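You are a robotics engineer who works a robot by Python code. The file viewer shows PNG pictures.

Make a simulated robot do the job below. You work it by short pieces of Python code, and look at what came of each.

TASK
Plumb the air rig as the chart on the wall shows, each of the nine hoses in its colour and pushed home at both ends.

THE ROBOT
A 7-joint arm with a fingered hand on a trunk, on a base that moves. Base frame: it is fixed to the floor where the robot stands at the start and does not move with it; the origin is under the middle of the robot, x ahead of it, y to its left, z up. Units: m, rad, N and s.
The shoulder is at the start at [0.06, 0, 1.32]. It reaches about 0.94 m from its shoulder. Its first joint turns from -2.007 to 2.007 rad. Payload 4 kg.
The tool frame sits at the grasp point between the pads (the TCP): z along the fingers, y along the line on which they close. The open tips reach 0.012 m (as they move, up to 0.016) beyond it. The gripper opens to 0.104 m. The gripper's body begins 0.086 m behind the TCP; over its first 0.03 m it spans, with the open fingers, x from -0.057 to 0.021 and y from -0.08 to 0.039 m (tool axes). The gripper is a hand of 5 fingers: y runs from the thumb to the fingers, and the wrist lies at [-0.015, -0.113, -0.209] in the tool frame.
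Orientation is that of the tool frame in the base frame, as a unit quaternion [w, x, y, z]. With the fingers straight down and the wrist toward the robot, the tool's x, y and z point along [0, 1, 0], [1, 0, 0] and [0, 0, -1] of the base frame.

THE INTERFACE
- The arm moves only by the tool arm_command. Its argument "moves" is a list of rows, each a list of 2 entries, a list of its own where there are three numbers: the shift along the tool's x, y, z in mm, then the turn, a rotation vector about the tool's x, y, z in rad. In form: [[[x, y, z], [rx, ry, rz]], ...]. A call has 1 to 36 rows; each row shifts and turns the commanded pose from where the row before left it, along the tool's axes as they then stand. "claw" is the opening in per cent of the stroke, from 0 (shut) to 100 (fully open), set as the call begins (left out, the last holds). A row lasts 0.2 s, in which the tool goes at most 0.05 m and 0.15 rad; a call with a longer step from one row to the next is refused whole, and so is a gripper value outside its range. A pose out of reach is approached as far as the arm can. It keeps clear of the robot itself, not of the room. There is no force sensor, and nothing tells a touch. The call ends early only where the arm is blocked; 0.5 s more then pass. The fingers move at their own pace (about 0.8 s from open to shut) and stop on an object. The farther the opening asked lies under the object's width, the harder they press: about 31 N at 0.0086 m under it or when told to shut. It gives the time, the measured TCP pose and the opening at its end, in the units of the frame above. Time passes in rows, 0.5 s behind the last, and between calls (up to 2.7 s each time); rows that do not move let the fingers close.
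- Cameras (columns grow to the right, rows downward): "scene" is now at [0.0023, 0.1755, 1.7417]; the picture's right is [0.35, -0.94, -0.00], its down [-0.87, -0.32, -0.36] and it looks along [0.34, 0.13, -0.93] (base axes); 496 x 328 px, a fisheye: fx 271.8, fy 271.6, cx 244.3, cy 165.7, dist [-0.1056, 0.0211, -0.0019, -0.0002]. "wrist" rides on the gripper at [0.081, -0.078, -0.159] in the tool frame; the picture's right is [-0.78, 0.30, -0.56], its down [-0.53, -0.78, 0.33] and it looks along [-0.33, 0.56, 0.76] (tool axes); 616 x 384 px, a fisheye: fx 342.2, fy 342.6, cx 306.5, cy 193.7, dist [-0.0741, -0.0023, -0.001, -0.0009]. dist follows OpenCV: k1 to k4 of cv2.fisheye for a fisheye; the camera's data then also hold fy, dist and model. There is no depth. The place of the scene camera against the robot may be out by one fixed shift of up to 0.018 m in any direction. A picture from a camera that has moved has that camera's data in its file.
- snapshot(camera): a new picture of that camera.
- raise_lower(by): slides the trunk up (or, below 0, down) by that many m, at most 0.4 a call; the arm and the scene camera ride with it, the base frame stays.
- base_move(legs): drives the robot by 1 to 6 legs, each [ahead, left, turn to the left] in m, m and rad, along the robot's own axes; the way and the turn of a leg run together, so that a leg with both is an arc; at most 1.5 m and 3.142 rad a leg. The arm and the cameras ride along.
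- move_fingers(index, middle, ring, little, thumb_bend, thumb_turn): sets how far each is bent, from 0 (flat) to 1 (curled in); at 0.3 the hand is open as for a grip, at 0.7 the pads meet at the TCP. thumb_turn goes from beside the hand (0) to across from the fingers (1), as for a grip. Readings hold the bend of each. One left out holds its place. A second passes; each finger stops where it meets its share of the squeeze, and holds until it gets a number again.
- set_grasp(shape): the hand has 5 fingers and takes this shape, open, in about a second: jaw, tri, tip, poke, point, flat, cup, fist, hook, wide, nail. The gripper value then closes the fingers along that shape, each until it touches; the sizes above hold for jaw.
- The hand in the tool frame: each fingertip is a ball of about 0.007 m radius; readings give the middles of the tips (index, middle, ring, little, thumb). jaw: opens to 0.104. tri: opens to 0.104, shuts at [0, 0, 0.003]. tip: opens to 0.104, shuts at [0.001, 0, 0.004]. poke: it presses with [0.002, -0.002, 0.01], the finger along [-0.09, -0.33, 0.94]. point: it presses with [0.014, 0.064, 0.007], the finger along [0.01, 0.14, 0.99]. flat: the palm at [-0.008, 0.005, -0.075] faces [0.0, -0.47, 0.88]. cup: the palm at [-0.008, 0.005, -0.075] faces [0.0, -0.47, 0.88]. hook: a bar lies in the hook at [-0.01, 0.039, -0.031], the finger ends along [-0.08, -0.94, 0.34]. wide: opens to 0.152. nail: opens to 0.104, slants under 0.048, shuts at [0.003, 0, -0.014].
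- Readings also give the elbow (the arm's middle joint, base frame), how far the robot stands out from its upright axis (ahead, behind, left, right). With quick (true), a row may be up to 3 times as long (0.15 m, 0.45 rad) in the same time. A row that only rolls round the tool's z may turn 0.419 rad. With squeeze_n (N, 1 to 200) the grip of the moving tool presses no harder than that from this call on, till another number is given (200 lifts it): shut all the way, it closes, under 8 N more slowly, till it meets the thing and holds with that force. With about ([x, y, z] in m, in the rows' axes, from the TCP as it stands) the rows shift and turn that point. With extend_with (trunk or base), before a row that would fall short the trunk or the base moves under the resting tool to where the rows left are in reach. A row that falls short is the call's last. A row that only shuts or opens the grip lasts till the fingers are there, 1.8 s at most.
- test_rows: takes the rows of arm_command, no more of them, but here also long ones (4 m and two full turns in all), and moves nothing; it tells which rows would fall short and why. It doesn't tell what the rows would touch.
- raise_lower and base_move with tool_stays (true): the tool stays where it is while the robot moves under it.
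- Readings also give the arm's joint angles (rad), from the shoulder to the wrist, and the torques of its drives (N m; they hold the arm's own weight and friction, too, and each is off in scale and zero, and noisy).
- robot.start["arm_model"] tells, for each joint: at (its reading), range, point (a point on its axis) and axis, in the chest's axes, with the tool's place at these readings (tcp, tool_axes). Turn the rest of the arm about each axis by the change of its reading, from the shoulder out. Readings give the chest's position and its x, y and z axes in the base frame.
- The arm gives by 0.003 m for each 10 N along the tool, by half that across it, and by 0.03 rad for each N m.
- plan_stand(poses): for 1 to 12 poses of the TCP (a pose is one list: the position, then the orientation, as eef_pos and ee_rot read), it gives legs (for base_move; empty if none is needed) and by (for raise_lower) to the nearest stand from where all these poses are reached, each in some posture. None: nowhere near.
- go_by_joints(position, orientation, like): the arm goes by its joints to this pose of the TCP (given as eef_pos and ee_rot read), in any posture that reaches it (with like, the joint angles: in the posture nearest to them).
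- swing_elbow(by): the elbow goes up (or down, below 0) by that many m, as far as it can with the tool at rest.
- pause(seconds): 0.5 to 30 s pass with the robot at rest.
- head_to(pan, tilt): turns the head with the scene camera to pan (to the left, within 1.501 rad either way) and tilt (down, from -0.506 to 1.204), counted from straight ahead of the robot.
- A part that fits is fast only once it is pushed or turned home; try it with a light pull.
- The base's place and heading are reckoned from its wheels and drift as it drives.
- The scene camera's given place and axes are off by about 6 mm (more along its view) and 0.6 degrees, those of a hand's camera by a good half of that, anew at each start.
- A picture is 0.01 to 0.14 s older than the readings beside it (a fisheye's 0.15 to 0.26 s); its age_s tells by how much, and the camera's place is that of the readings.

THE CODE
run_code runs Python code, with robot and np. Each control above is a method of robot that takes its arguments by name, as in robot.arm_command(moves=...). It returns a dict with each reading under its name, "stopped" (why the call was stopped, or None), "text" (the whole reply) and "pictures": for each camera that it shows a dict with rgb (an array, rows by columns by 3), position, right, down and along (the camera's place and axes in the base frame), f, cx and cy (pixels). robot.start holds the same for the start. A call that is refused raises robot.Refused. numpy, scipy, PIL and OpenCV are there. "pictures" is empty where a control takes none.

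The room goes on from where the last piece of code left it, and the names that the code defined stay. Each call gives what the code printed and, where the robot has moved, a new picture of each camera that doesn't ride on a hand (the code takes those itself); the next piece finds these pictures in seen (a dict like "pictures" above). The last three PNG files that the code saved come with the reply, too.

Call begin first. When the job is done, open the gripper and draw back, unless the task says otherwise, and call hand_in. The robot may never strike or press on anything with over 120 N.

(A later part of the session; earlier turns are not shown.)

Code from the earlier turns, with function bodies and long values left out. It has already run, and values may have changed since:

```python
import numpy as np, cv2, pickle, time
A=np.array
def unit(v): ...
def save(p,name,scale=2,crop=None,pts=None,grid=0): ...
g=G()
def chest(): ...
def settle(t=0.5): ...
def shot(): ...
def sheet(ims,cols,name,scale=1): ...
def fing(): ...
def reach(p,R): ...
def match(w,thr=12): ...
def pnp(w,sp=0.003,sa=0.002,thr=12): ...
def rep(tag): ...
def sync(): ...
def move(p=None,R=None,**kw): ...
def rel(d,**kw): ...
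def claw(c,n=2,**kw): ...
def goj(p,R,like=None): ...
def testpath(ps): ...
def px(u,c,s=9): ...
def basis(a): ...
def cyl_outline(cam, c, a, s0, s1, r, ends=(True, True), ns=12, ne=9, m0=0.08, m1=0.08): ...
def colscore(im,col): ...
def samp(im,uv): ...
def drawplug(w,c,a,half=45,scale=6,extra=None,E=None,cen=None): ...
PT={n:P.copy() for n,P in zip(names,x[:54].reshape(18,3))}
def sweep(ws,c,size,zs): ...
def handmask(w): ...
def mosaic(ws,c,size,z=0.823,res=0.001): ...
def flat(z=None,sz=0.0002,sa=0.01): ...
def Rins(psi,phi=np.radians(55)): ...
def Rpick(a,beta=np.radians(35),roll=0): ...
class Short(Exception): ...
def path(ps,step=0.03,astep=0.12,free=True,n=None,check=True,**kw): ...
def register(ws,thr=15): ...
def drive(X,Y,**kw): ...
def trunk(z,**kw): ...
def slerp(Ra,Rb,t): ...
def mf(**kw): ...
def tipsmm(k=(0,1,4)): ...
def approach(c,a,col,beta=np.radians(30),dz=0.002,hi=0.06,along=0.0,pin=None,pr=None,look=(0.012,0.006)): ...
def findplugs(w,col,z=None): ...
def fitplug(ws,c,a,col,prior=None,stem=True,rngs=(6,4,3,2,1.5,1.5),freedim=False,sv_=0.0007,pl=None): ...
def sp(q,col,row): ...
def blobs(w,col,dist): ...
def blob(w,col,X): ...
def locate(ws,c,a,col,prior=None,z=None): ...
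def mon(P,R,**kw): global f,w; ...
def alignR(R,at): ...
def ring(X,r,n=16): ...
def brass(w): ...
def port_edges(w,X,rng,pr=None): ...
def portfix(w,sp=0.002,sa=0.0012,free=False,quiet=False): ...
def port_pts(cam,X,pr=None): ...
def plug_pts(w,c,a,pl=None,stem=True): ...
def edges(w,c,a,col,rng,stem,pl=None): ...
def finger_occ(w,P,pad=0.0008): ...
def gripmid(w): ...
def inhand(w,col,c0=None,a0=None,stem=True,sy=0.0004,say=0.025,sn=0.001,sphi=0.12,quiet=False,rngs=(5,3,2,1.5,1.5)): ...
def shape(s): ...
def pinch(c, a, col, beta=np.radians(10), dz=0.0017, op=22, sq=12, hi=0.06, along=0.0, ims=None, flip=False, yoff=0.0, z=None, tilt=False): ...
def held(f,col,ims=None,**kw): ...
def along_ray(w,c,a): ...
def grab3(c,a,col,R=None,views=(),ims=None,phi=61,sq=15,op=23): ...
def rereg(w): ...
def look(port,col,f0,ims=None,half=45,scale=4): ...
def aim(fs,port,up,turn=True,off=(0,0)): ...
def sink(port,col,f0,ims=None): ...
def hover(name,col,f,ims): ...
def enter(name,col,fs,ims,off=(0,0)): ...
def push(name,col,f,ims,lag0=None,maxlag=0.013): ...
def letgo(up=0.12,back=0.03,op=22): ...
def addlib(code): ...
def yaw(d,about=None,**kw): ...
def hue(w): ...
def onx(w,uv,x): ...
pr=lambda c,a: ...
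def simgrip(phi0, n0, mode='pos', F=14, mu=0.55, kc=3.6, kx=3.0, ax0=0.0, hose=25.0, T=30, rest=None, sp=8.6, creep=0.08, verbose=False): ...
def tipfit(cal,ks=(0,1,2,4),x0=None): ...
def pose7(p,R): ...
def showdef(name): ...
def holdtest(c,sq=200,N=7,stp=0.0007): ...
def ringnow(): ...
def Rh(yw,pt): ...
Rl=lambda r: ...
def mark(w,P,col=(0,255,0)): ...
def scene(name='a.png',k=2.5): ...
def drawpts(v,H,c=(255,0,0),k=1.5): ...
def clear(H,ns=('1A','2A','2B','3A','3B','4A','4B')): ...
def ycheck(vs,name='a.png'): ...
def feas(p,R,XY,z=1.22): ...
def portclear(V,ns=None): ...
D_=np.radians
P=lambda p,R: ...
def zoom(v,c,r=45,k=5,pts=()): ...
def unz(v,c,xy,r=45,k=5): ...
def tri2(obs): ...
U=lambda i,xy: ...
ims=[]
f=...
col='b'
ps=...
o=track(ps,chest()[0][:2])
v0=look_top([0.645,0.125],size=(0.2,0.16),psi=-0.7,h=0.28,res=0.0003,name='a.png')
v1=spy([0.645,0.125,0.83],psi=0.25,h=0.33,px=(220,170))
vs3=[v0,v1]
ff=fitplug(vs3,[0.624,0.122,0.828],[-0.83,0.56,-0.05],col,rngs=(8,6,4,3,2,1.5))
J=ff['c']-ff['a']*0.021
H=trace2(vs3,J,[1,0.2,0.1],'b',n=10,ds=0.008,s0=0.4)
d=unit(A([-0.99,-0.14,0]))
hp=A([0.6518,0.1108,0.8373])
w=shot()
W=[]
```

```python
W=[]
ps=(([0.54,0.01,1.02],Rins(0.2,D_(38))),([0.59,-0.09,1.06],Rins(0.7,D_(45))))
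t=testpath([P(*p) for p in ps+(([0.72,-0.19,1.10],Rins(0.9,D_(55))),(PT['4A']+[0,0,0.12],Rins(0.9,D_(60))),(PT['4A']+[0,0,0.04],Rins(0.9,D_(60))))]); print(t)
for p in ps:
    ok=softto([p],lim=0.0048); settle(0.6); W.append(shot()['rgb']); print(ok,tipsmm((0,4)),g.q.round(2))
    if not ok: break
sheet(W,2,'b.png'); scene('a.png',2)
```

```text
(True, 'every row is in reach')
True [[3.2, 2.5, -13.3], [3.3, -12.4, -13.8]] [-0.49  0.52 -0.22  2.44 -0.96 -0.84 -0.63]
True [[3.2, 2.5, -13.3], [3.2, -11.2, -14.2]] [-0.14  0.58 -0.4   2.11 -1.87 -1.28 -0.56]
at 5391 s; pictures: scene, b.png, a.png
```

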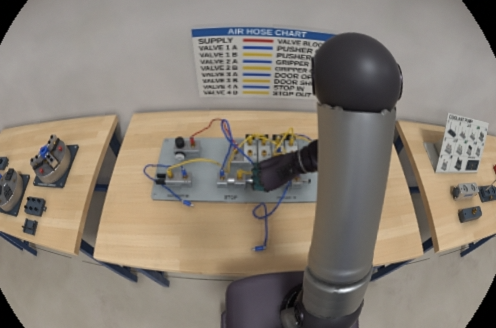

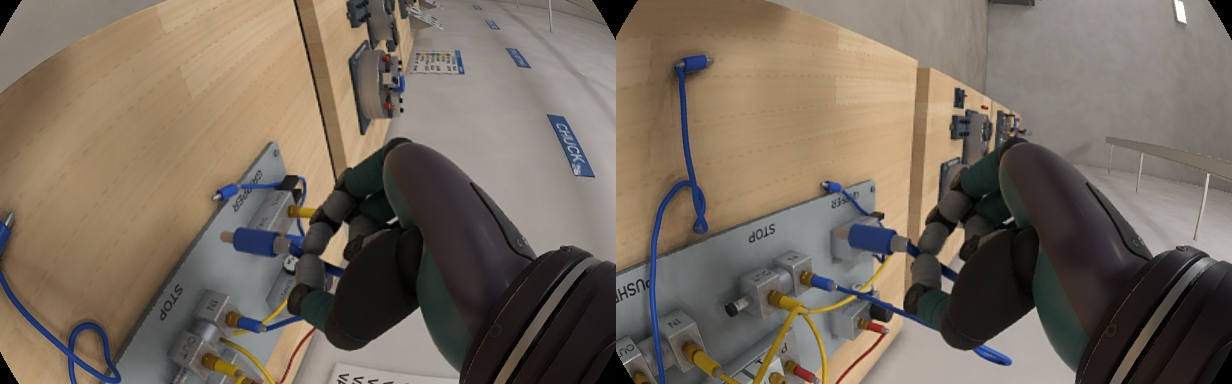

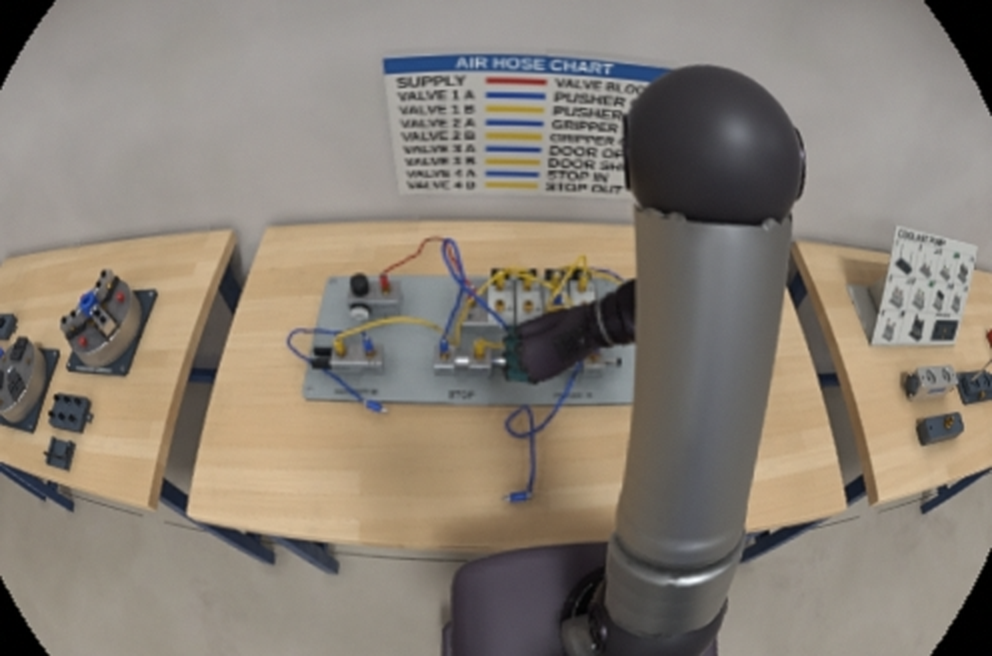

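```python
name='4A'; port=PT[name]; W=[]; R=Rins(0.95,D_(61))
for p in (([0.72,-0.19,1.09],Rins(0.9,D_(56))),(port+[-0.012,-0.02,0.15],R),(port+[-0.0,-0.004,0.10],R)):
    ok=softto([p],lim=0.0048); settle(0.6); W.append(shot()['rgb']); print(ok,tipsmm((0,4)),g.q.round(2))
    if not ok: break
ims=[]; f=findhang(col,ims); linkinfo(f,0.002); deps=[f['dep']]; f=hang(col,f['top'],ims,fix=True,port=port,sa=0.05)
sheet(W,2,'b.png'); scene('a.png',2)
```

```text
STOPPED: stopped in row 2: the arm was blocked; the commanded pose is now the measured one
Traceback (most recent call last):
  File "code454", line 3, in <module>
    ok=softto([p],lim=0.0048); settle(0.6); W.append(shot()['rgb']); print(ok,tipsmm((0,4)),g.q.round(2))
Short: stopped or off: stopped in row 2: the arm was blocked; the commanded pose is now the measured one [ 0.0043  0.0042 -0.    ] t: 5398.8
eef_pos: [0.6244, 0.2565, 1.0653]
ee_rot: [0.321, -0.573, 0.706, 0.264]
opening: 0.0
shape
at 5399 s; pictures: scene
```

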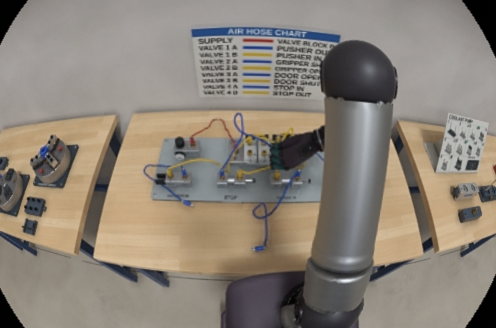

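```python
print(g.last['text'][:900]); print(g.q.round(2),g.cp,g.p,tipsmm()); w=shot(); save(w,'b.png',1.5); scene('a.png',2)
```

```text
t: 5398.8
eef_pos: [0.6244, 0.2565, 1.0653]
ee_rot: [0.321, -0.573, 0.706, 0.264]
opening: 0.0
shape: nail
bend: [0.77, 1.0, 1.0, 1.0, 0.5, 1.0]
fingertips: [[0.0032, 0.0025, -0.0133], [-0.008, -0.0025, -0.0588], [-0.0248, -0.004, -0.0659], [-0.0369, -0.0053, -0.0713], [0.0032, -0.0112, -0.0142]]
joint angles: [-0.014, 0.703, -0.4, 1.85, -1.962, -1.482, -0.564]
joint torques: [0.1, -16.25, -1.17, -4.33, 0.6, -0.96, 0.05]
elbow: [0.4862, 0.1005, 1.4893]
joints allow a turn about the tool's z of: [3.84, -2.967]
trunk travel left (down, up): [-0.801, 0.189]
robot x, y, heading: [0.2508, -0.0626, 0.575]
stands out: [0.517, 0.276, 0.276, 0.276]
chest position: [0.2515, -0.0576, 1.2205]
chest axes: [[0.8389, 0.5443, -0.0016], [-0.5443, 0.8389, -0.0005], [0.001, 0.0013, 1.0]]
head pan, tilt: [0.002, 0.951]
stopped in row 2: the arm was blocked; the commanded pose is now the measured one
[-0.01  0.7  -0.4   1.85 -1.96 -1.48 -0.56] [ 0.6608 -0.1207  1.0661] [ 0.6608 -0.1207  1.0661] [[3.2, 2.5, -13.3], [-8.0, -2.5, -58.8], [3.2, -11.2, -14.2]]
at 5404 s; pictures: scene, b.png, a.png
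```

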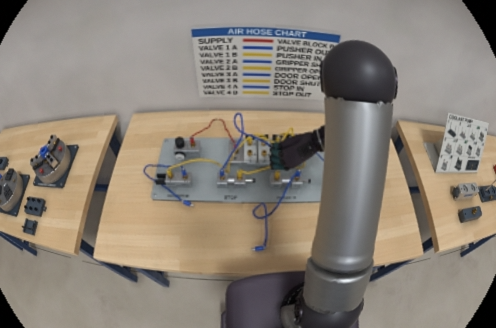

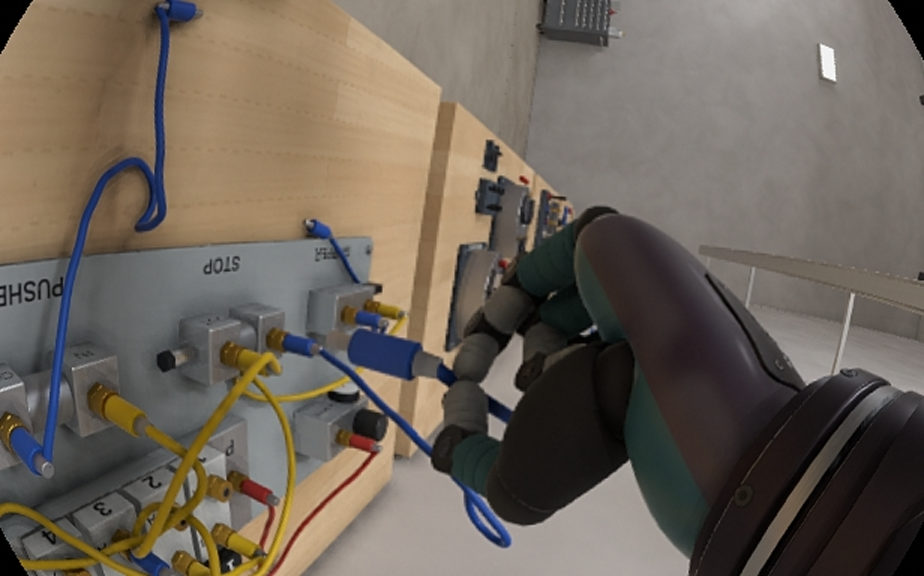

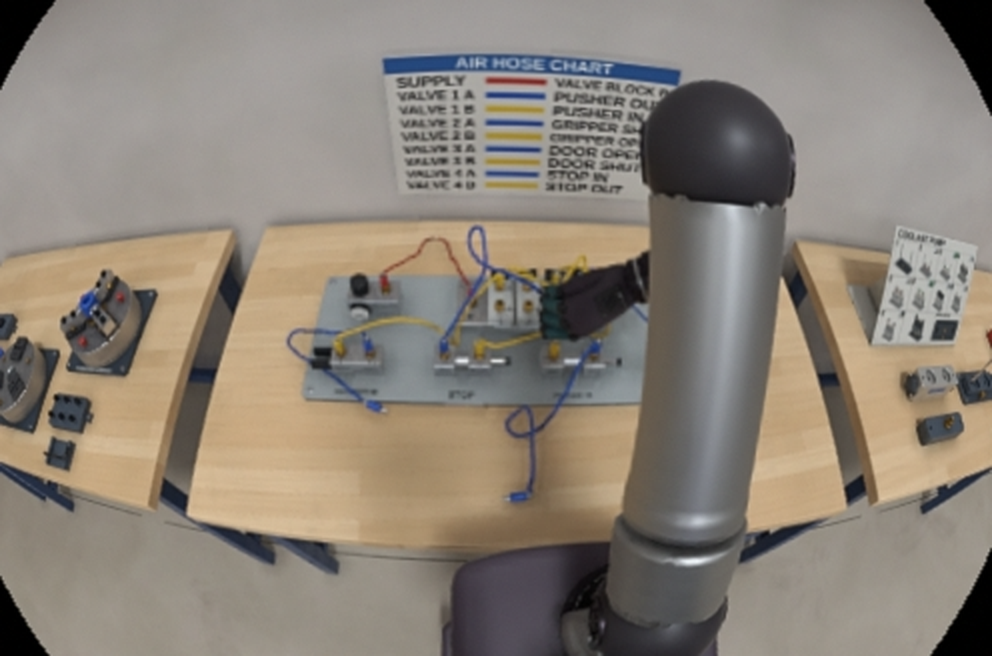

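```python
W=[]; R=Rins(0.95,D_(61))
for p in (([0.72,-0.19,1.09],Rins(0.9,D_(56))),(port+[-0.012,-0.02,0.15],R),(port+[-0.0,-0.004,0.10],R)):
    ok=softto([p],lim=0.0048,step=0.008); settle(0.6); W.append(shot()['rgb']); print(ok,tipsmm((0,4)),g.q.round(2),g.last['joint torques'])
    if not ok: break
ims=[]; f=findhang(col,ims); linkinfo(f,0.002); deps=[f['dep']]; f=hang(col,f['top'],ims,fix=True,port=port,sa=0.05)
sheet(W,2,'b.png'); scene('a.png',2)
```

```text
True [[3.2, 2.5, -13.3], [2.0, -10.6, -13.7]] [ 0.14  0.88 -0.37  1.48 -2.   -1.72 -0.57] [0.41, -19.26, -1.29, -5.31, 0.66, -1.03, 0.02]
True [[3.2, 2.5, -13.3], [3.4, -11.0, -14.2]] [ 0.28  1.23 -0.31  0.96 -1.94 -1.85 -0.49] [0.48, -23.24, -0.95, -6.0, 0.8, -0.91, 0.04]
True [[3.2, 2.5, -13.3], [2.7, -11.1, -13.8]] [ 0.26  1.34 -0.29  0.88 -1.92 -1.79 -0.5 ] [0.42, -23.74, -0.67, -5.88, 0.79, -0.9, 0.03]
5428 top [ 15.5  -4.1 -12.7] dep 183.1 a [0.01 0.06] fit 55 0.13 tip [ 0.8165 -0.223   0.9319]
link [11.8  1.   2.5] len 12.1 angle 12
5429 top [ 15.7  -4.4 -13.1] dep 182.6 a [0.01 0.05] fit 54 0.15 tip [ 1.2 -6.5 40.6]
at 5429 s; pictures: scene, b.png, a.png
```

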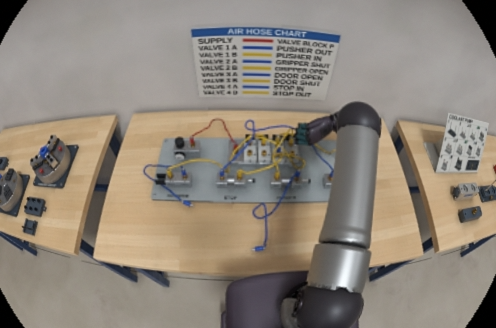

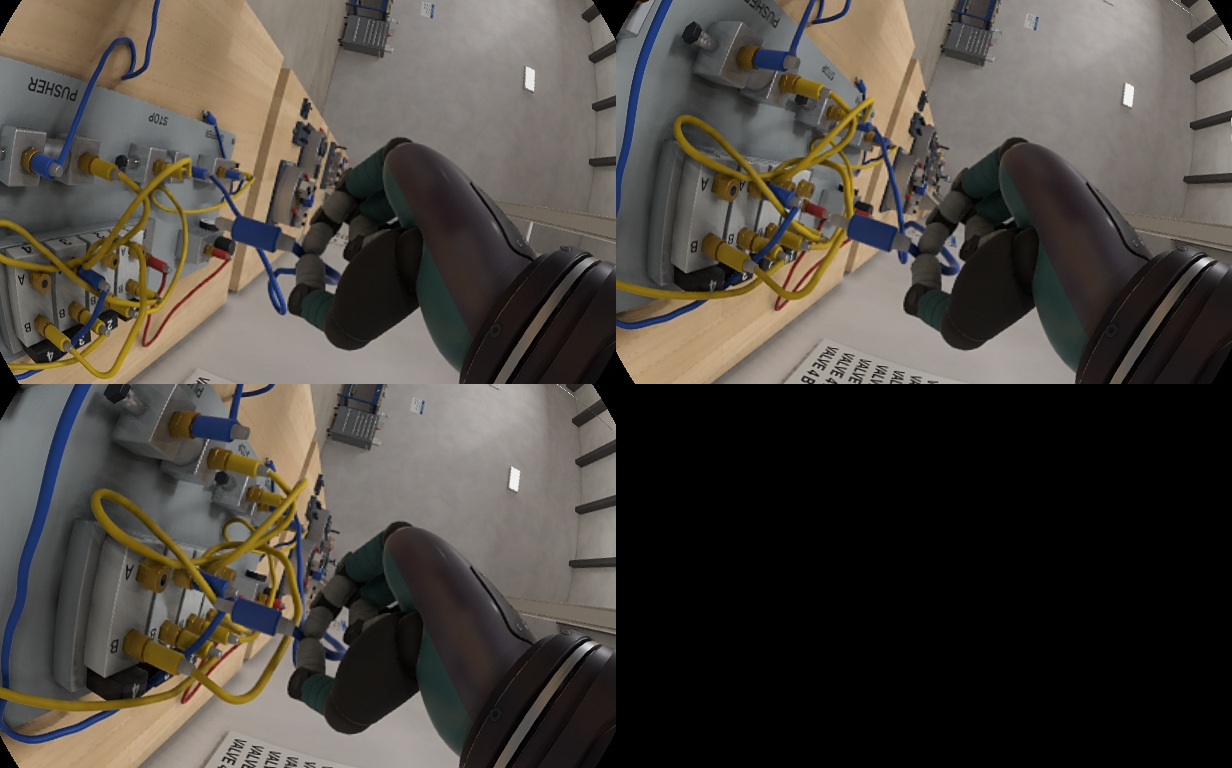

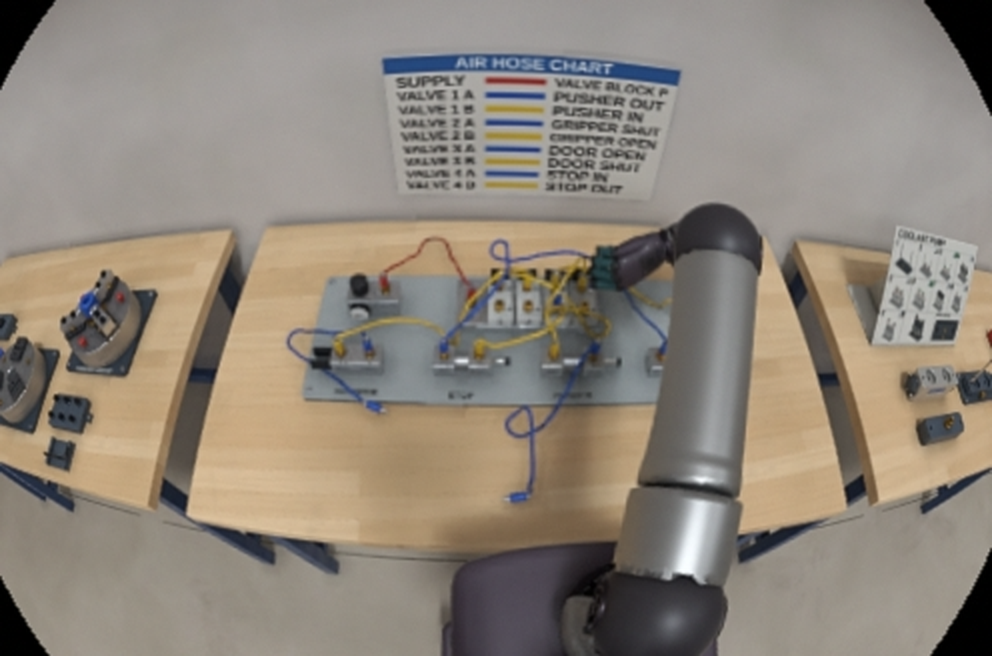

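```python
ims=[]; p,R=hangpose(name,f,Rins(0.78,D_(61)),0.022); move(p-f['ray']*0.002+[0,0,0.0],R,step=0.005,astep=0.05,free=False); settle(1); f=hang(col,f['top'],ims,fix=True,port=port,sa=0.05); deps+=[f['dep']]
move(g.cp+(port+[0,0,0.008]-f['tip']-f['ray']*0.002),None,step=0.005,free=False); settle(1); f=hang(col,f['top'],ims,fix=True,port=port,sa=0.05); save(f['w'],'b.png',1.5)
sheet(ims,3,'a.png')
```

```text
5432 top [ 15.5  -4.2 -12.7] dep 183.0 a [0.02 0.07] fit 53 0.18 tip [ 1.3  2.4 21.9]
5435 top [ 15.3  -3.8 -11.9] dep 184.0 a [0.01 0.04] fit 54 0.21 tip [-1.  -1.9  8.3]
at 5436 s; pictures: scene, b.png, a.png
```

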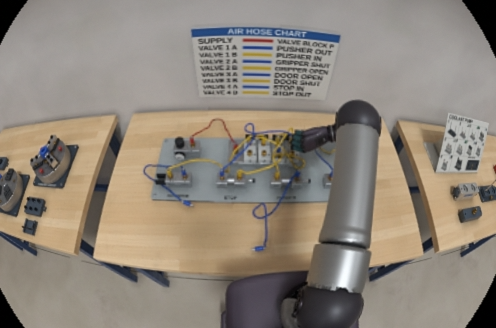

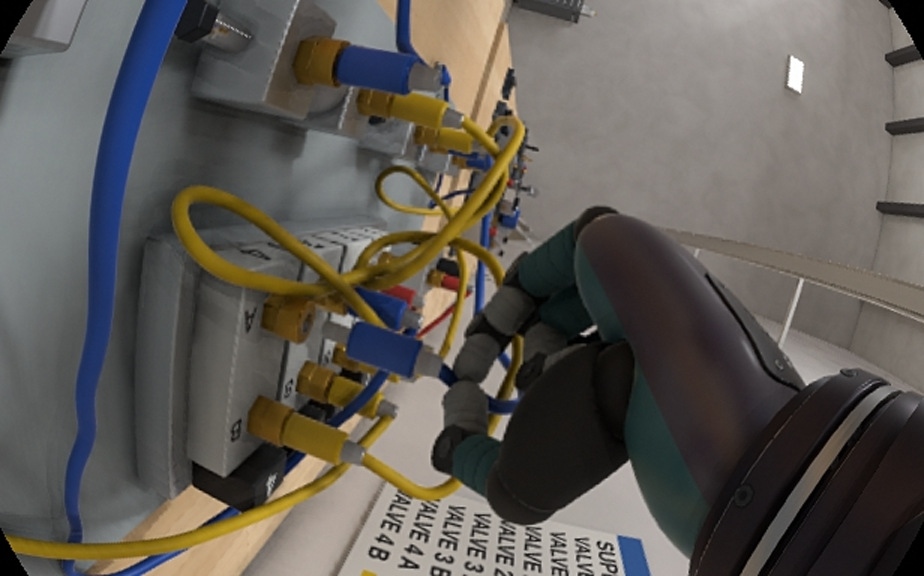

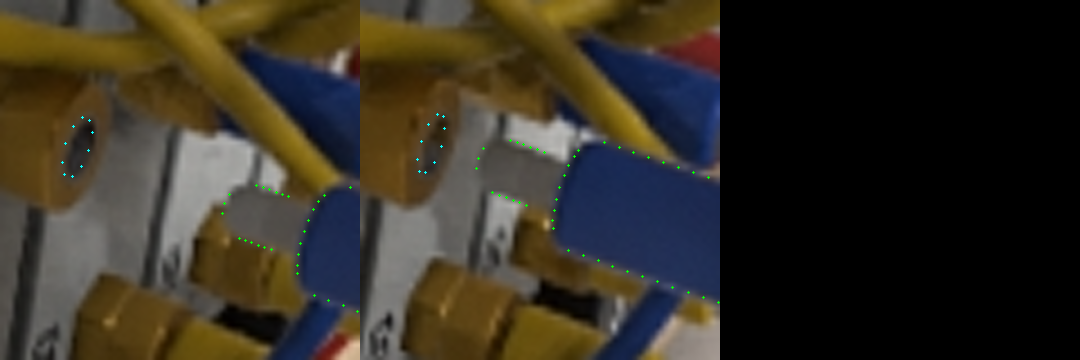

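```python
ims=[]
try: f=enter4(name,col,f,ims,deps=deps,b=0.001,tries=4)
except Short as e: print(e)
sheet(ims[-10:],5,'a.png'); print(tipsmm())
```

```text
try 0 b 1.0 [0.3 0.4 2.3] top [ 14.8  -3.1 -10.5] a [0. 0.]
   ex 2.0 up -1.6 side -0.2 dep 0.7 da [0.   0.01] F [ 0.  -0.  -1.2]
   ex 4.5 up -2.3 side -0.1 dep 0.3 da [-0.01  0.  ] F [-0.1  0.2 -2.4]
   ex 7.0 up -3.2 side -0.1 dep 0.3 da [ 0.01 -0.02] F [ 0.1  0.1 -4.2]
   ex 9.5 up -5.3 side -0.1 dep -0.0 da [0.01 0.03] F [ 0.2  0.  -4.7]
IN 4A
[[3.7, 3.6, -13.0], [-8.0, -2.5, -58.8], [2.7, -11.1, -13.8]]
at 5446 s; pictures: scene, a.png
```

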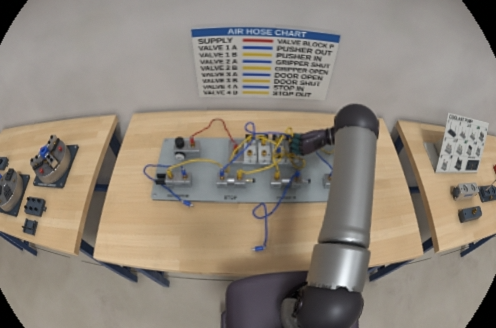

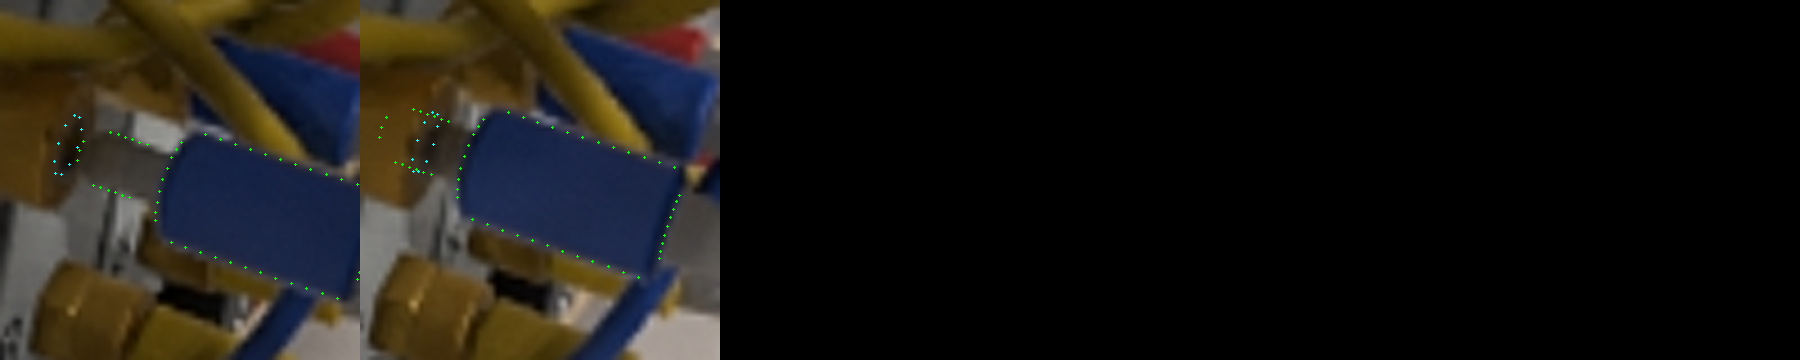

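```python
ims=[]
try: f=pushhose(name,col,f,ims,Fok=12,opn=24)
except Short as e: print(e)
sheet(ims[-5:],5,'a.png'); print(tipsmm()); save(shot(),'b.png',1.5)
```

```text
5446 gap 6.0 scan 6.2 dz 1.0 a [0.01 0.03] fit 41 49 grip-c [ 3.3  1.7 29.8] tq -20.31
5448 gap 5.4 scan 5.6 dz 0.4 a [0.02 0.02] fit 40 49 grip-c [ 3.3  0.6 29.5] tq -19.87
   F [ 0.2 -0.  -5.5]
5450 gap 5.0 scan 5.2 dz 0.0 a [0.02 0.04] fit 39 48 grip-c [ 3.4  0.9 28.2] tq -18.83
   F [ 0.3  0.3 -7.9]
5452 gap 4.3 scan 4.2 dz 0.2 a [0.03 0.05] fit 42 50 grip-c [ 3.   1.6 26.8] tq -16.91
   F [ -0.5  -1.1 -10.5]
5454 gap 3.8 scan 3.8 dz 0.4 a [0.02 0.03] fit 42 49 grip-c [ 2.3  1.4 26.3] tq -16.72
   F [ -1.   -1.3 -10.5]
5456 gap 3.2 scan 3.2 dz 0.4 a [0.02 0.04] fit 42 49 grip-c [ 2.6  2.5 25.8] tq -16.15
   F [ -0.8  -0.7 -11.3]
5458 gap 0.8 scan 1.0 dz 0.2 a [0.02 0.04] fit 42 44 grip-c [ 3.2  3.2 25.4] tq -16.12
   F [ -0.6  -0.7 -11.6]
5460 gap 0.6 scan 1.0 dz 0.4 a [0.02 0.03] fit 42 47 grip-c [ 3.8  4.2 24.3] tq -15.63
   F [ -0.8  -0.2 -12.1]
5464 gap 0.5 scan 1.0 dz 1.2 a [ 0.03 -0.01] fit 39 41 grip-c [-24.6 -18.9  58.1] tq -22.23
4A HOME
[[1.6, 20.2, -13.5], [-8.7, -5.2, -46.9], [1.5, -21.0, -15.3]]
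at 5464 s; pictures: scene, a.png, b.png
```

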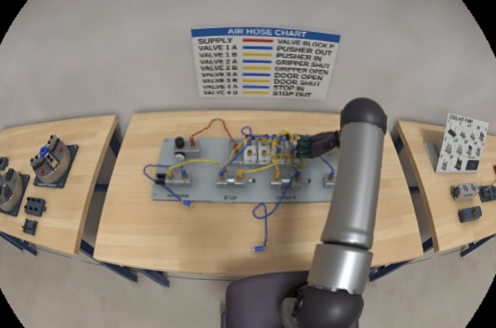

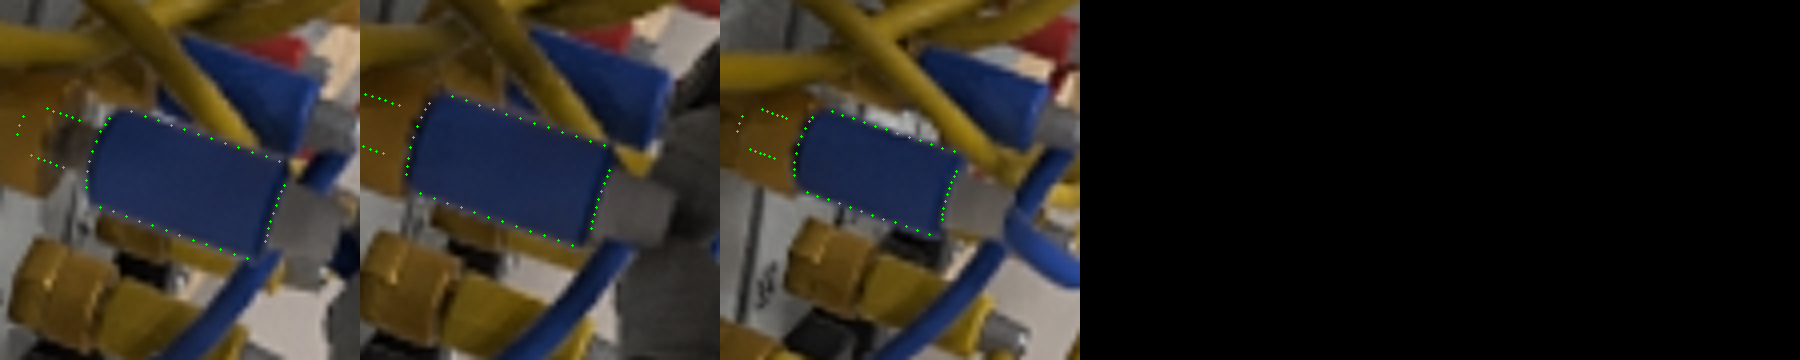

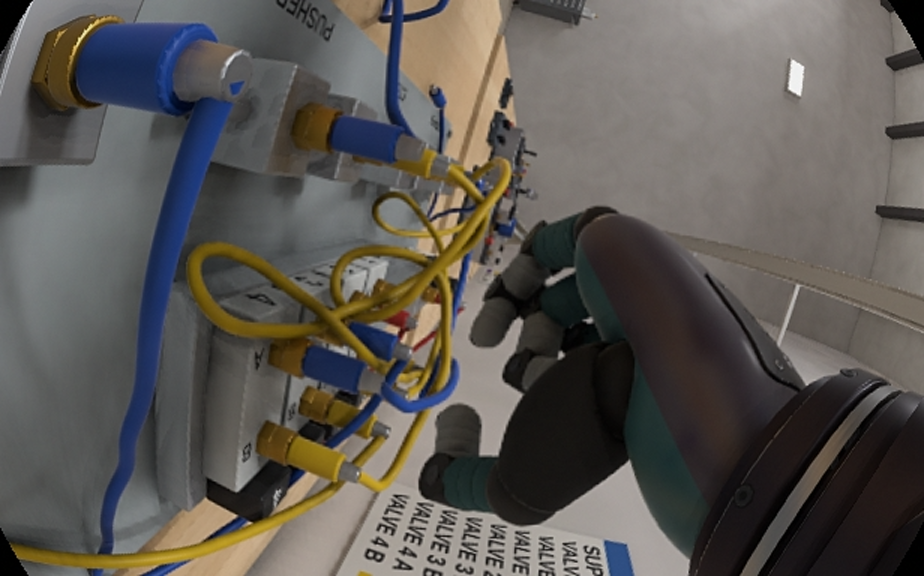

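```python
rel([0,0,0.13],check=False,step=0.02)
vs,Hs=block4(z=1.10,hoses=[('4A',[0.4,0.5,0.6],'b',36),('4B',[0.2,0.4,0.8],'y',24)]); print(Hs[0].round(3).tolist()); print(Hs[1].round(3).tolist())
```

```text
4A 1A ['30 [29, -8, 55]'] | 2A ['22 [21, -4, 63]']
4B 1A [] | 2A ['49 [25, -42, 66]']
[[0.815, -0.218, 0.924], [0.821, -0.21, 0.931], [0.826, -0.201, 0.937], [0.831, -0.191, 0.941], [0.833, -0.18, 0.946], [0.833, -0.168, 0.949], [0.834, -0.157, 0.951], [0.835, -0.145, 0.953], [0.835, -0.133, 0.954], [0.836, -0.121, 0.954], [0.838, -0.109, 0.951], [0.839, -0.098, 0.949], [0.84, -0.086, 0.948], [0.842, -0.074, 0.946], [0.846, -0.063, 0.943], [0.852, -0.054, 0.94], [0.859, -0.045, 0.936], [0.868, -0.037, 0.932], [0.878, -0.032, 0.928], [0.889, -0.032, 0.924], [0.9, -0.035, 0.92], [0.909, -0.039, 0.913], [0.918, -0.045, 0.907], [0.923, -0.052, 0.899], [0.927, -0.057, 0.889], [0.933, -0.055, 0.879], [0.94, -0.054, 0.869], [0.947, -0.053, 0.86], [0.953, -0.053, 0.849], [0.96, -0.053, 0.839], [0.966, -0.052, 0.829], [0.977, -0.049, 0.824], [0.986, -0.042, 0.824], [0.99, -0.03, 0.824], [0.985, -0.019, 0.822], [0.976, -0.012, 0.823], [0.964, -0.008, 0.824]]
[[0.863, -0.218, 0.924], [0.869, -0.21, 0.931], [0.877, -0.201, 0.934], [0.882, -0.191, 0.934], [0.879, -0.179, 0.931], [0.871, -0.172, 0.927], [0.862, -0.165, 0.93], [0.852, -0.16, 0.936], [0.845, -0.158, 0.945], [0.841, -0.155, 0.956], [0.841, -0.157, 0.968], [0.84, -0.163, 0.978], [0.84, -0.168, 0.989], [0.839, -0.175, 0.999], [0.836, -0.183, 1.007], [0.826, -0.187, 1.013], [0.819, -0.189, 1.022], [0.81, -0.193, 1.029], [0.8, -0.197, 1.034], [0.795, -0.204, 1.043], [0.795, -0.212, 1.052], [0.797, -0.22, 1.061], [0.798, -0.227, 1.07], [0.794, -0.235, 1.078], [0.788, -0.237, 1.088]]
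at 5476 s; pictures: scene, a.png
```

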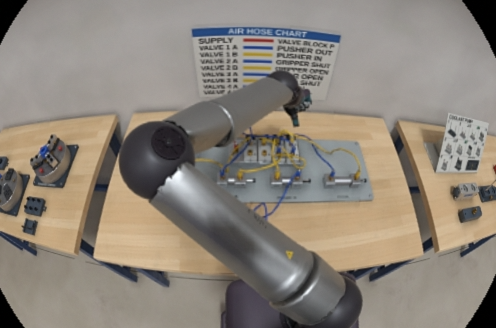

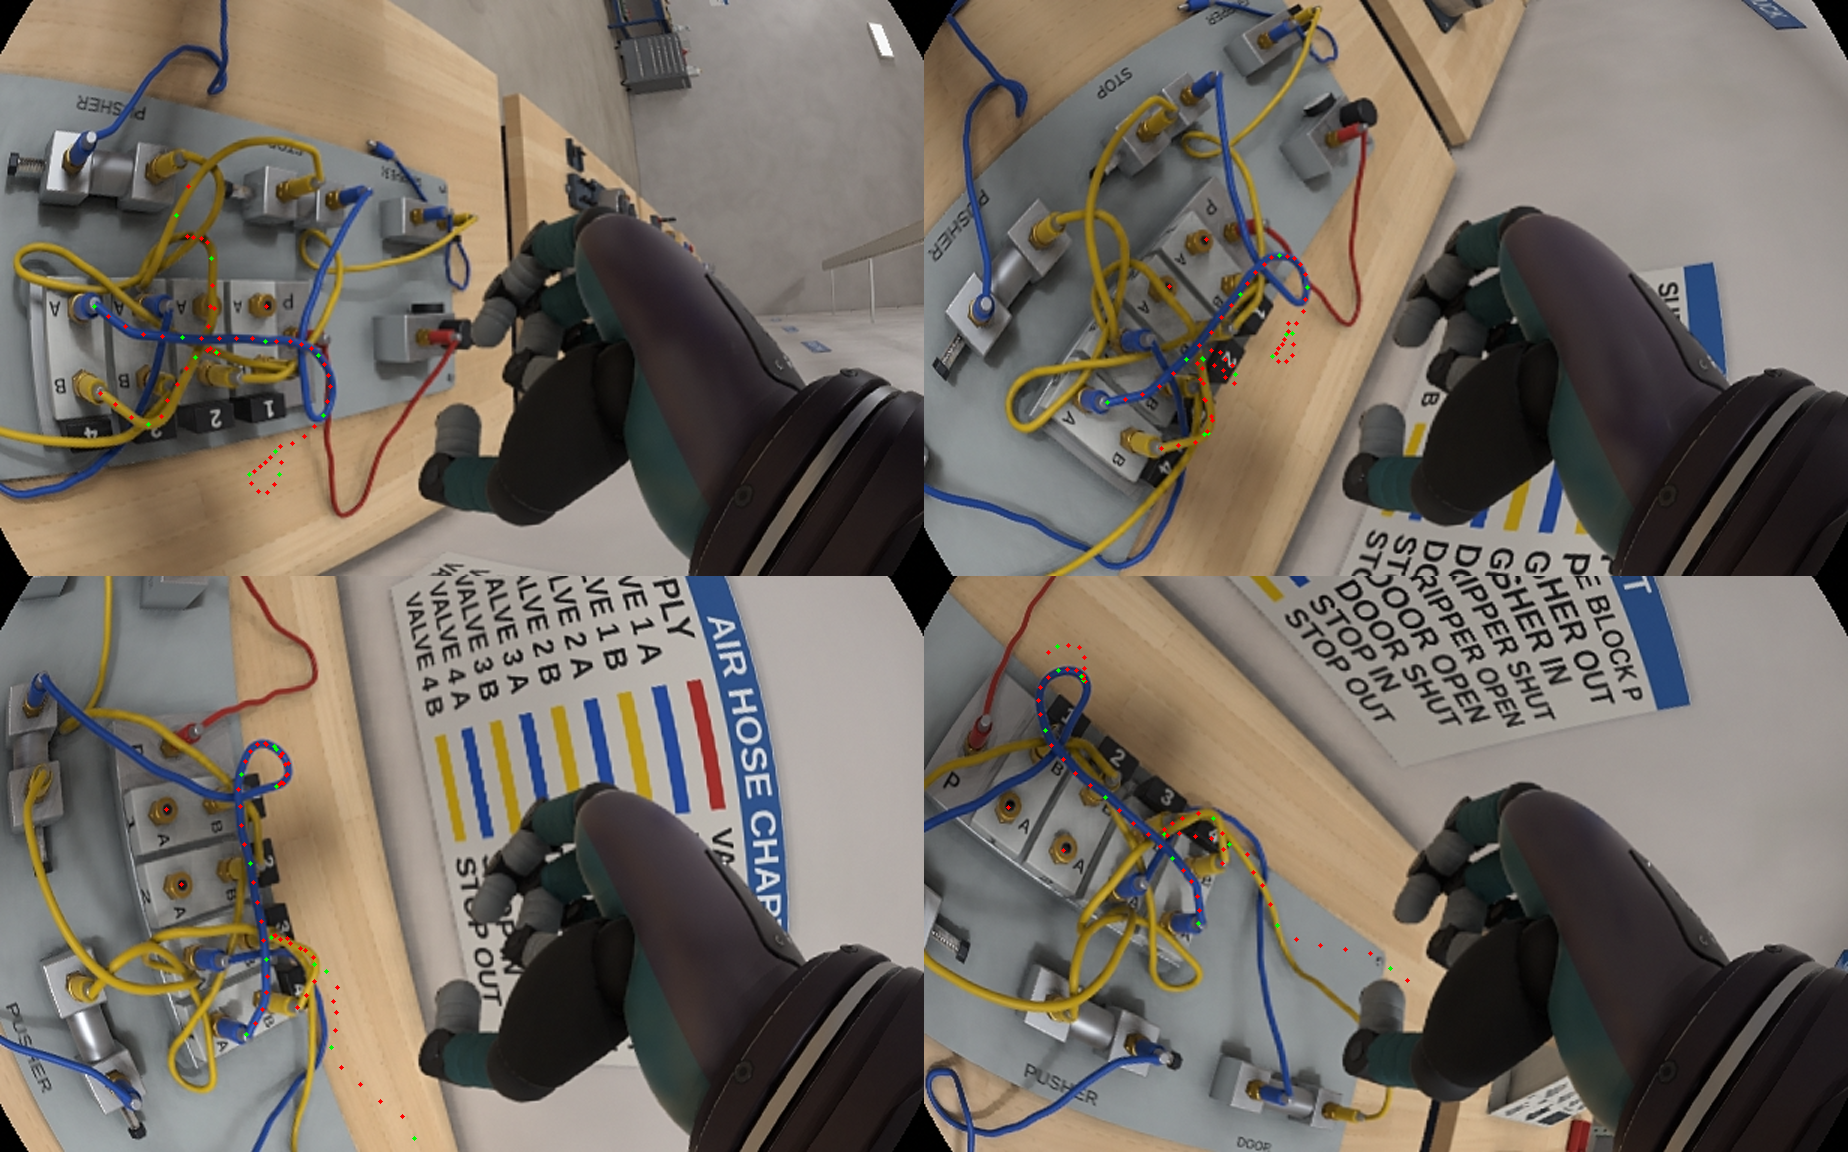

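```python
port=PT['2A']; W=[]; fly(A([0.74,-0.12,1.12]),Rins(-0.9,0.5)); goodpose(A([0.76,-0.11,1.10]),Rins(-0.5,D_(55)),pref=[0.0,1.0,0.0,1.8,-0.3,-0.8,-0.8])
for psi in (-1.0,-0.7,-0.4,-0.1,0.3):
    R=Rins(psi,D_(60))
    try:
        fly(port+[-0.004,0,0.088]-R@PNAIL,R,1.03); v=portfix(shot(),quiet=True); W.append(zoom(v,port+[0,0,0.02],r=90,k=2,pts=[port+[0,0,z] for z in np.arange(0,0.05,0.005)])); print(psi,v['position'].round(3),g.q.round(2))
    except Short as e: print(psi,e)
rel([0,0,0.1]); sheet(W,5,'b.png')
```

```text
posture [-0.46  0.48 -0.36  2.16 -0.28 -0.6  -0.83]
-1.0 [ 0.65  -0.015  0.981] [-0.83  1.11 -0.61  1.8   0.78 -0.56 -1.04]
-0.7 [ 0.63  -0.067  0.983] [-0.6   1.02 -0.45  1.89  0.19 -0.79 -0.88]
-0.4 [ 0.626 -0.122  0.978] [-0.4   1.   -0.38  1.9  -0.29 -0.96 -0.82]
-0.1 [ 0.638 -0.178  0.985] [-0.22  1.01 -0.36  1.82 -0.75 -1.08 -0.74]
0.3 [ 0.672 -0.243  0.98 ] [-0.09  1.08 -0.38  1.63 -1.22 -1.29 -0.65]
at 5495 s; pictures: scene, b.png
```

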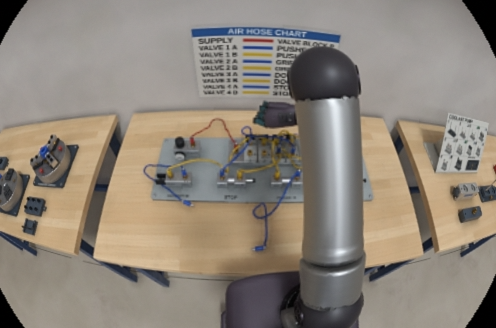

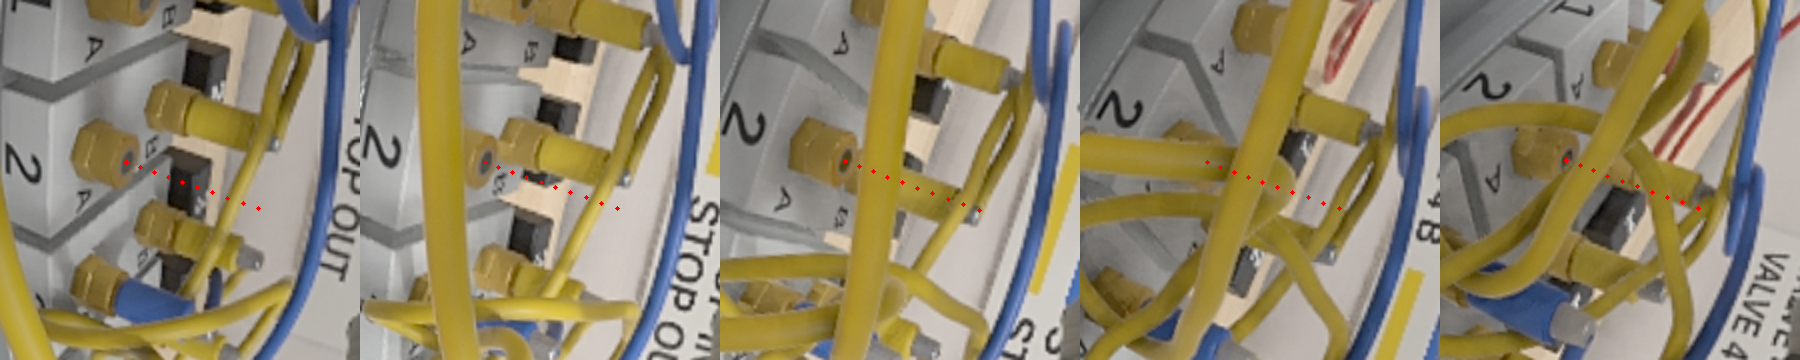

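```python
col='b'; fly(A([0.68,-0.02,1.13]),Rins(-0.4,0.1))
PS=[([0.652,0.188,0.838],Rins(0.9,D_(0))),([0.61,0.26,0.90],Rins(0.7,D_(15))),([0.66,0.35,0.97],Rins(0.4,D_(30))),([0.77,0.30,1.08],Rins(0.2,D_(45))),([0.80,0.12,1.12],Rins(-0.1,D_(52))),(PT['2A']+[0,0,0.14],Rins(-0.5,D_(60))),(PT['2A']+[0,0,0.04],Rins(-0.5,D_(60)))]
o=track(PS,chest()[0][:2]); print([(m,a.round(1).tolist(),b.round(1).tolist()) for m,a,b in o[:3]])
v0=look_top([0.66,0.20],size=(0.3,0.24),psi=-0.8,h=0.30,res=0.0004,name='a.png'); print(g.cp)
rel([0,0,0.05]); v1=spy([0.655,0.185,0.83],psi=0.1,h=0.36,px=(220,170)); print(g.cp)
vs3=[v0,v1]; ff=fitplug(vs3,[0.635,0.158,0.830],[-0.3,-0.95,-0.1],col,rngs=(8,6,4,3,2,1.5)); J=ff['c']-ff['a']*0.021; print(ff['c'],ff['a'],ff['n'],J)
H=trace2(vs3,J,[0.6,0.8,0.0],'b',n=10,ds=0.008,s0=0.4); print(H.round(3).tolist())
sheet([zoom(v,J,r=70,k=4,pts=H) for v in vs3],2,'b.png')
```

```text
[(0.72, [-0.3, 1.5, 0.6, 0.9, -0.0, 1.1, -2.0], [0.1, 1.1, 0.2, 1.8, -0.1, -0.9, -1.4]), (0.72, [-0.2, 1.6, 1.0, 0.9, -0.5, 1.1, -1.8], [-0.2, 1.1, -0.1, 1.8, -0.1, -0.9, -1.1]), (0.64, [-0.8, 1.5, -0.5, 0.9, -1.9, -1.4, 0.7], [-0.7, 1.3, -0.8, 1.8, -0.1, -1.0, -0.4])]
[0.6249 0.0924 0.9671]
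[0.7144 0.0529 1.0262]
[0.6335 0.1565 0.8303] [-0.3049 -0.9325 -0.1938] 88 [0.6399 0.1761 0.8343]
[[0.64, 0.176, 0.834], [0.645, 0.182, 0.835], [0.65, 0.188, 0.836], [0.655, 0.195, 0.836], [0.66, 0.201, 0.837], [0.664, 0.207, 0.838], [0.669, 0.214, 0.838], [0.675, 0.22, 0.839], [0.68, 0.226, 0.838], [0.684, 0.233, 0.838], [0.688, 0.239, 0.838]]
at 5504 s; pictures: scene, a.png, b.png
```

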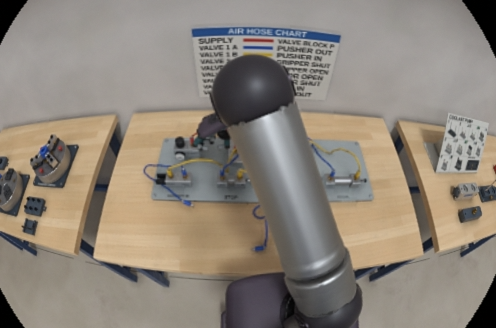

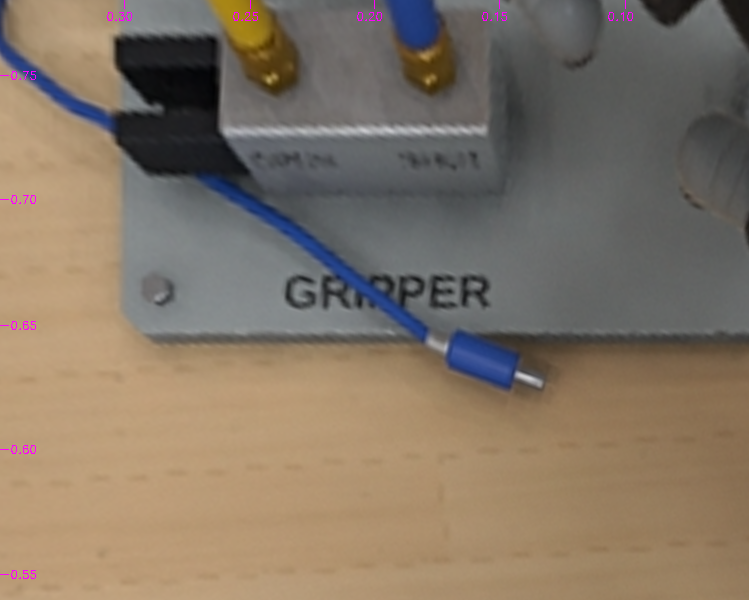

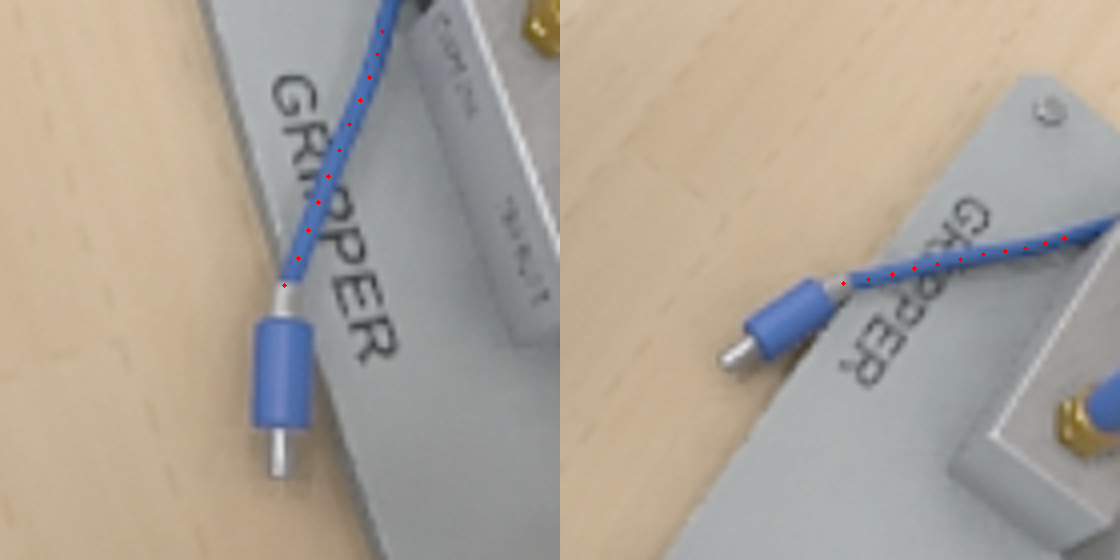

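```python
d=unit(A([0.62,0.78,0])); hp=A([0.6565,0.1965,0.8373]); R=Rpick(d,0.0)
PS=[(hp,R),([0.60,0.24,0.855],Rins(-2.25,0)),([0.575,0.31,0.84],Rins(-2.4,0))]
o=track(PS,chest()[0][:2]); print([(m,a.round(1).tolist(),b.round(1).tolist()) for m,a,b in o[:3]])
fly(A([0.66,0.08,1.12]),Rins(-0.6,0.0)); goodpose(hp+[0,0,0.2],R,pref=o[0][1])
t=testpath([P(*p) for p in PS]); print(t)
if t[0]:
    npinch(hp,d,R=R,op=16,hi=0.06); print(pinched())
    ok=softto([(hp+[0,0,0.008],R)]+PS[1:],lim=0.0048); print(ok,pinched()); w=shot(); sheet([g.wpre['rgb'],w['rgb']],2,'a.png')
```

```text
[(0.73, [-1.0, 1.3, -0.1, 1.2, -0.7, 0.8, 2.2], [-1.2, 1.5, -0.2, 0.8, -0.4, 1.2, 2.2]), (0.57, [-0.7, 1.3, 0.4, 1.2, 1.9, -1.1, -0.7], [-0.9, 1.5, 0.6, 0.8, 1.9, -1.4, -0.7]), (0.51, [-0.6, 1.4, 0.6, 1.2, -1.5, 1.2, 2.4], [-0.9, 1.5, 0.5, 0.8, -1.1, 1.4, 2.4])]
posture [-1.02  0.85 -0.14  1.36 -0.63  1.06  1.96]
(True, 'every row is in reach')
touch after 11 mm, F -4.4, z 0.8229
npinch gap 18.6 [[4.9, 4.6, -14.3], [-9.1, -3.8, -47.3], [2.5, -14.0, -15.1]]
True
True True
at 5531 s; pictures: scene, a.png
```

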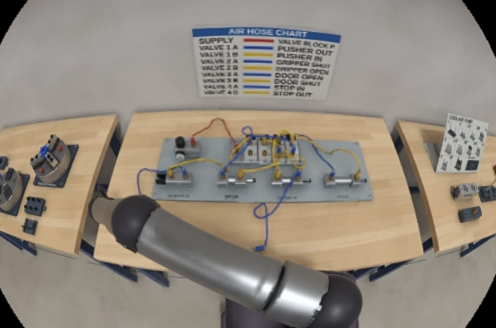

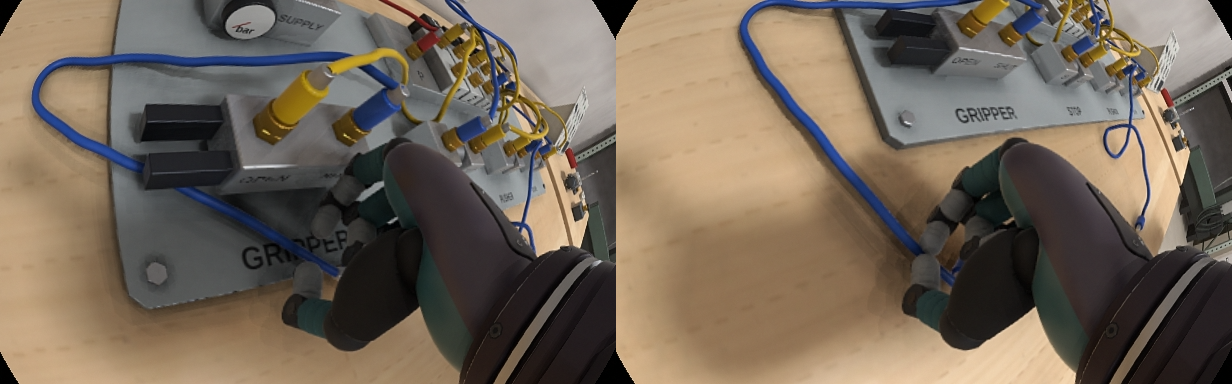

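```python
ringto([[0.575,0.31,0.8315]],step=0.005,free=False); claw(20,3); rel([0,0,0.08],step=0.015,check=False)
fly(A([0.58,0.25,1.08]),Rins(-1.2,0.0)); wa=look_top([0.64,0.29],size=(0.36,0.36),psi=-1.0,h=0.32,res=0.0005); save(wa,'a.png',1.5)
```

```text
at 5541 s; pictures: scene, b.png, a.png
```

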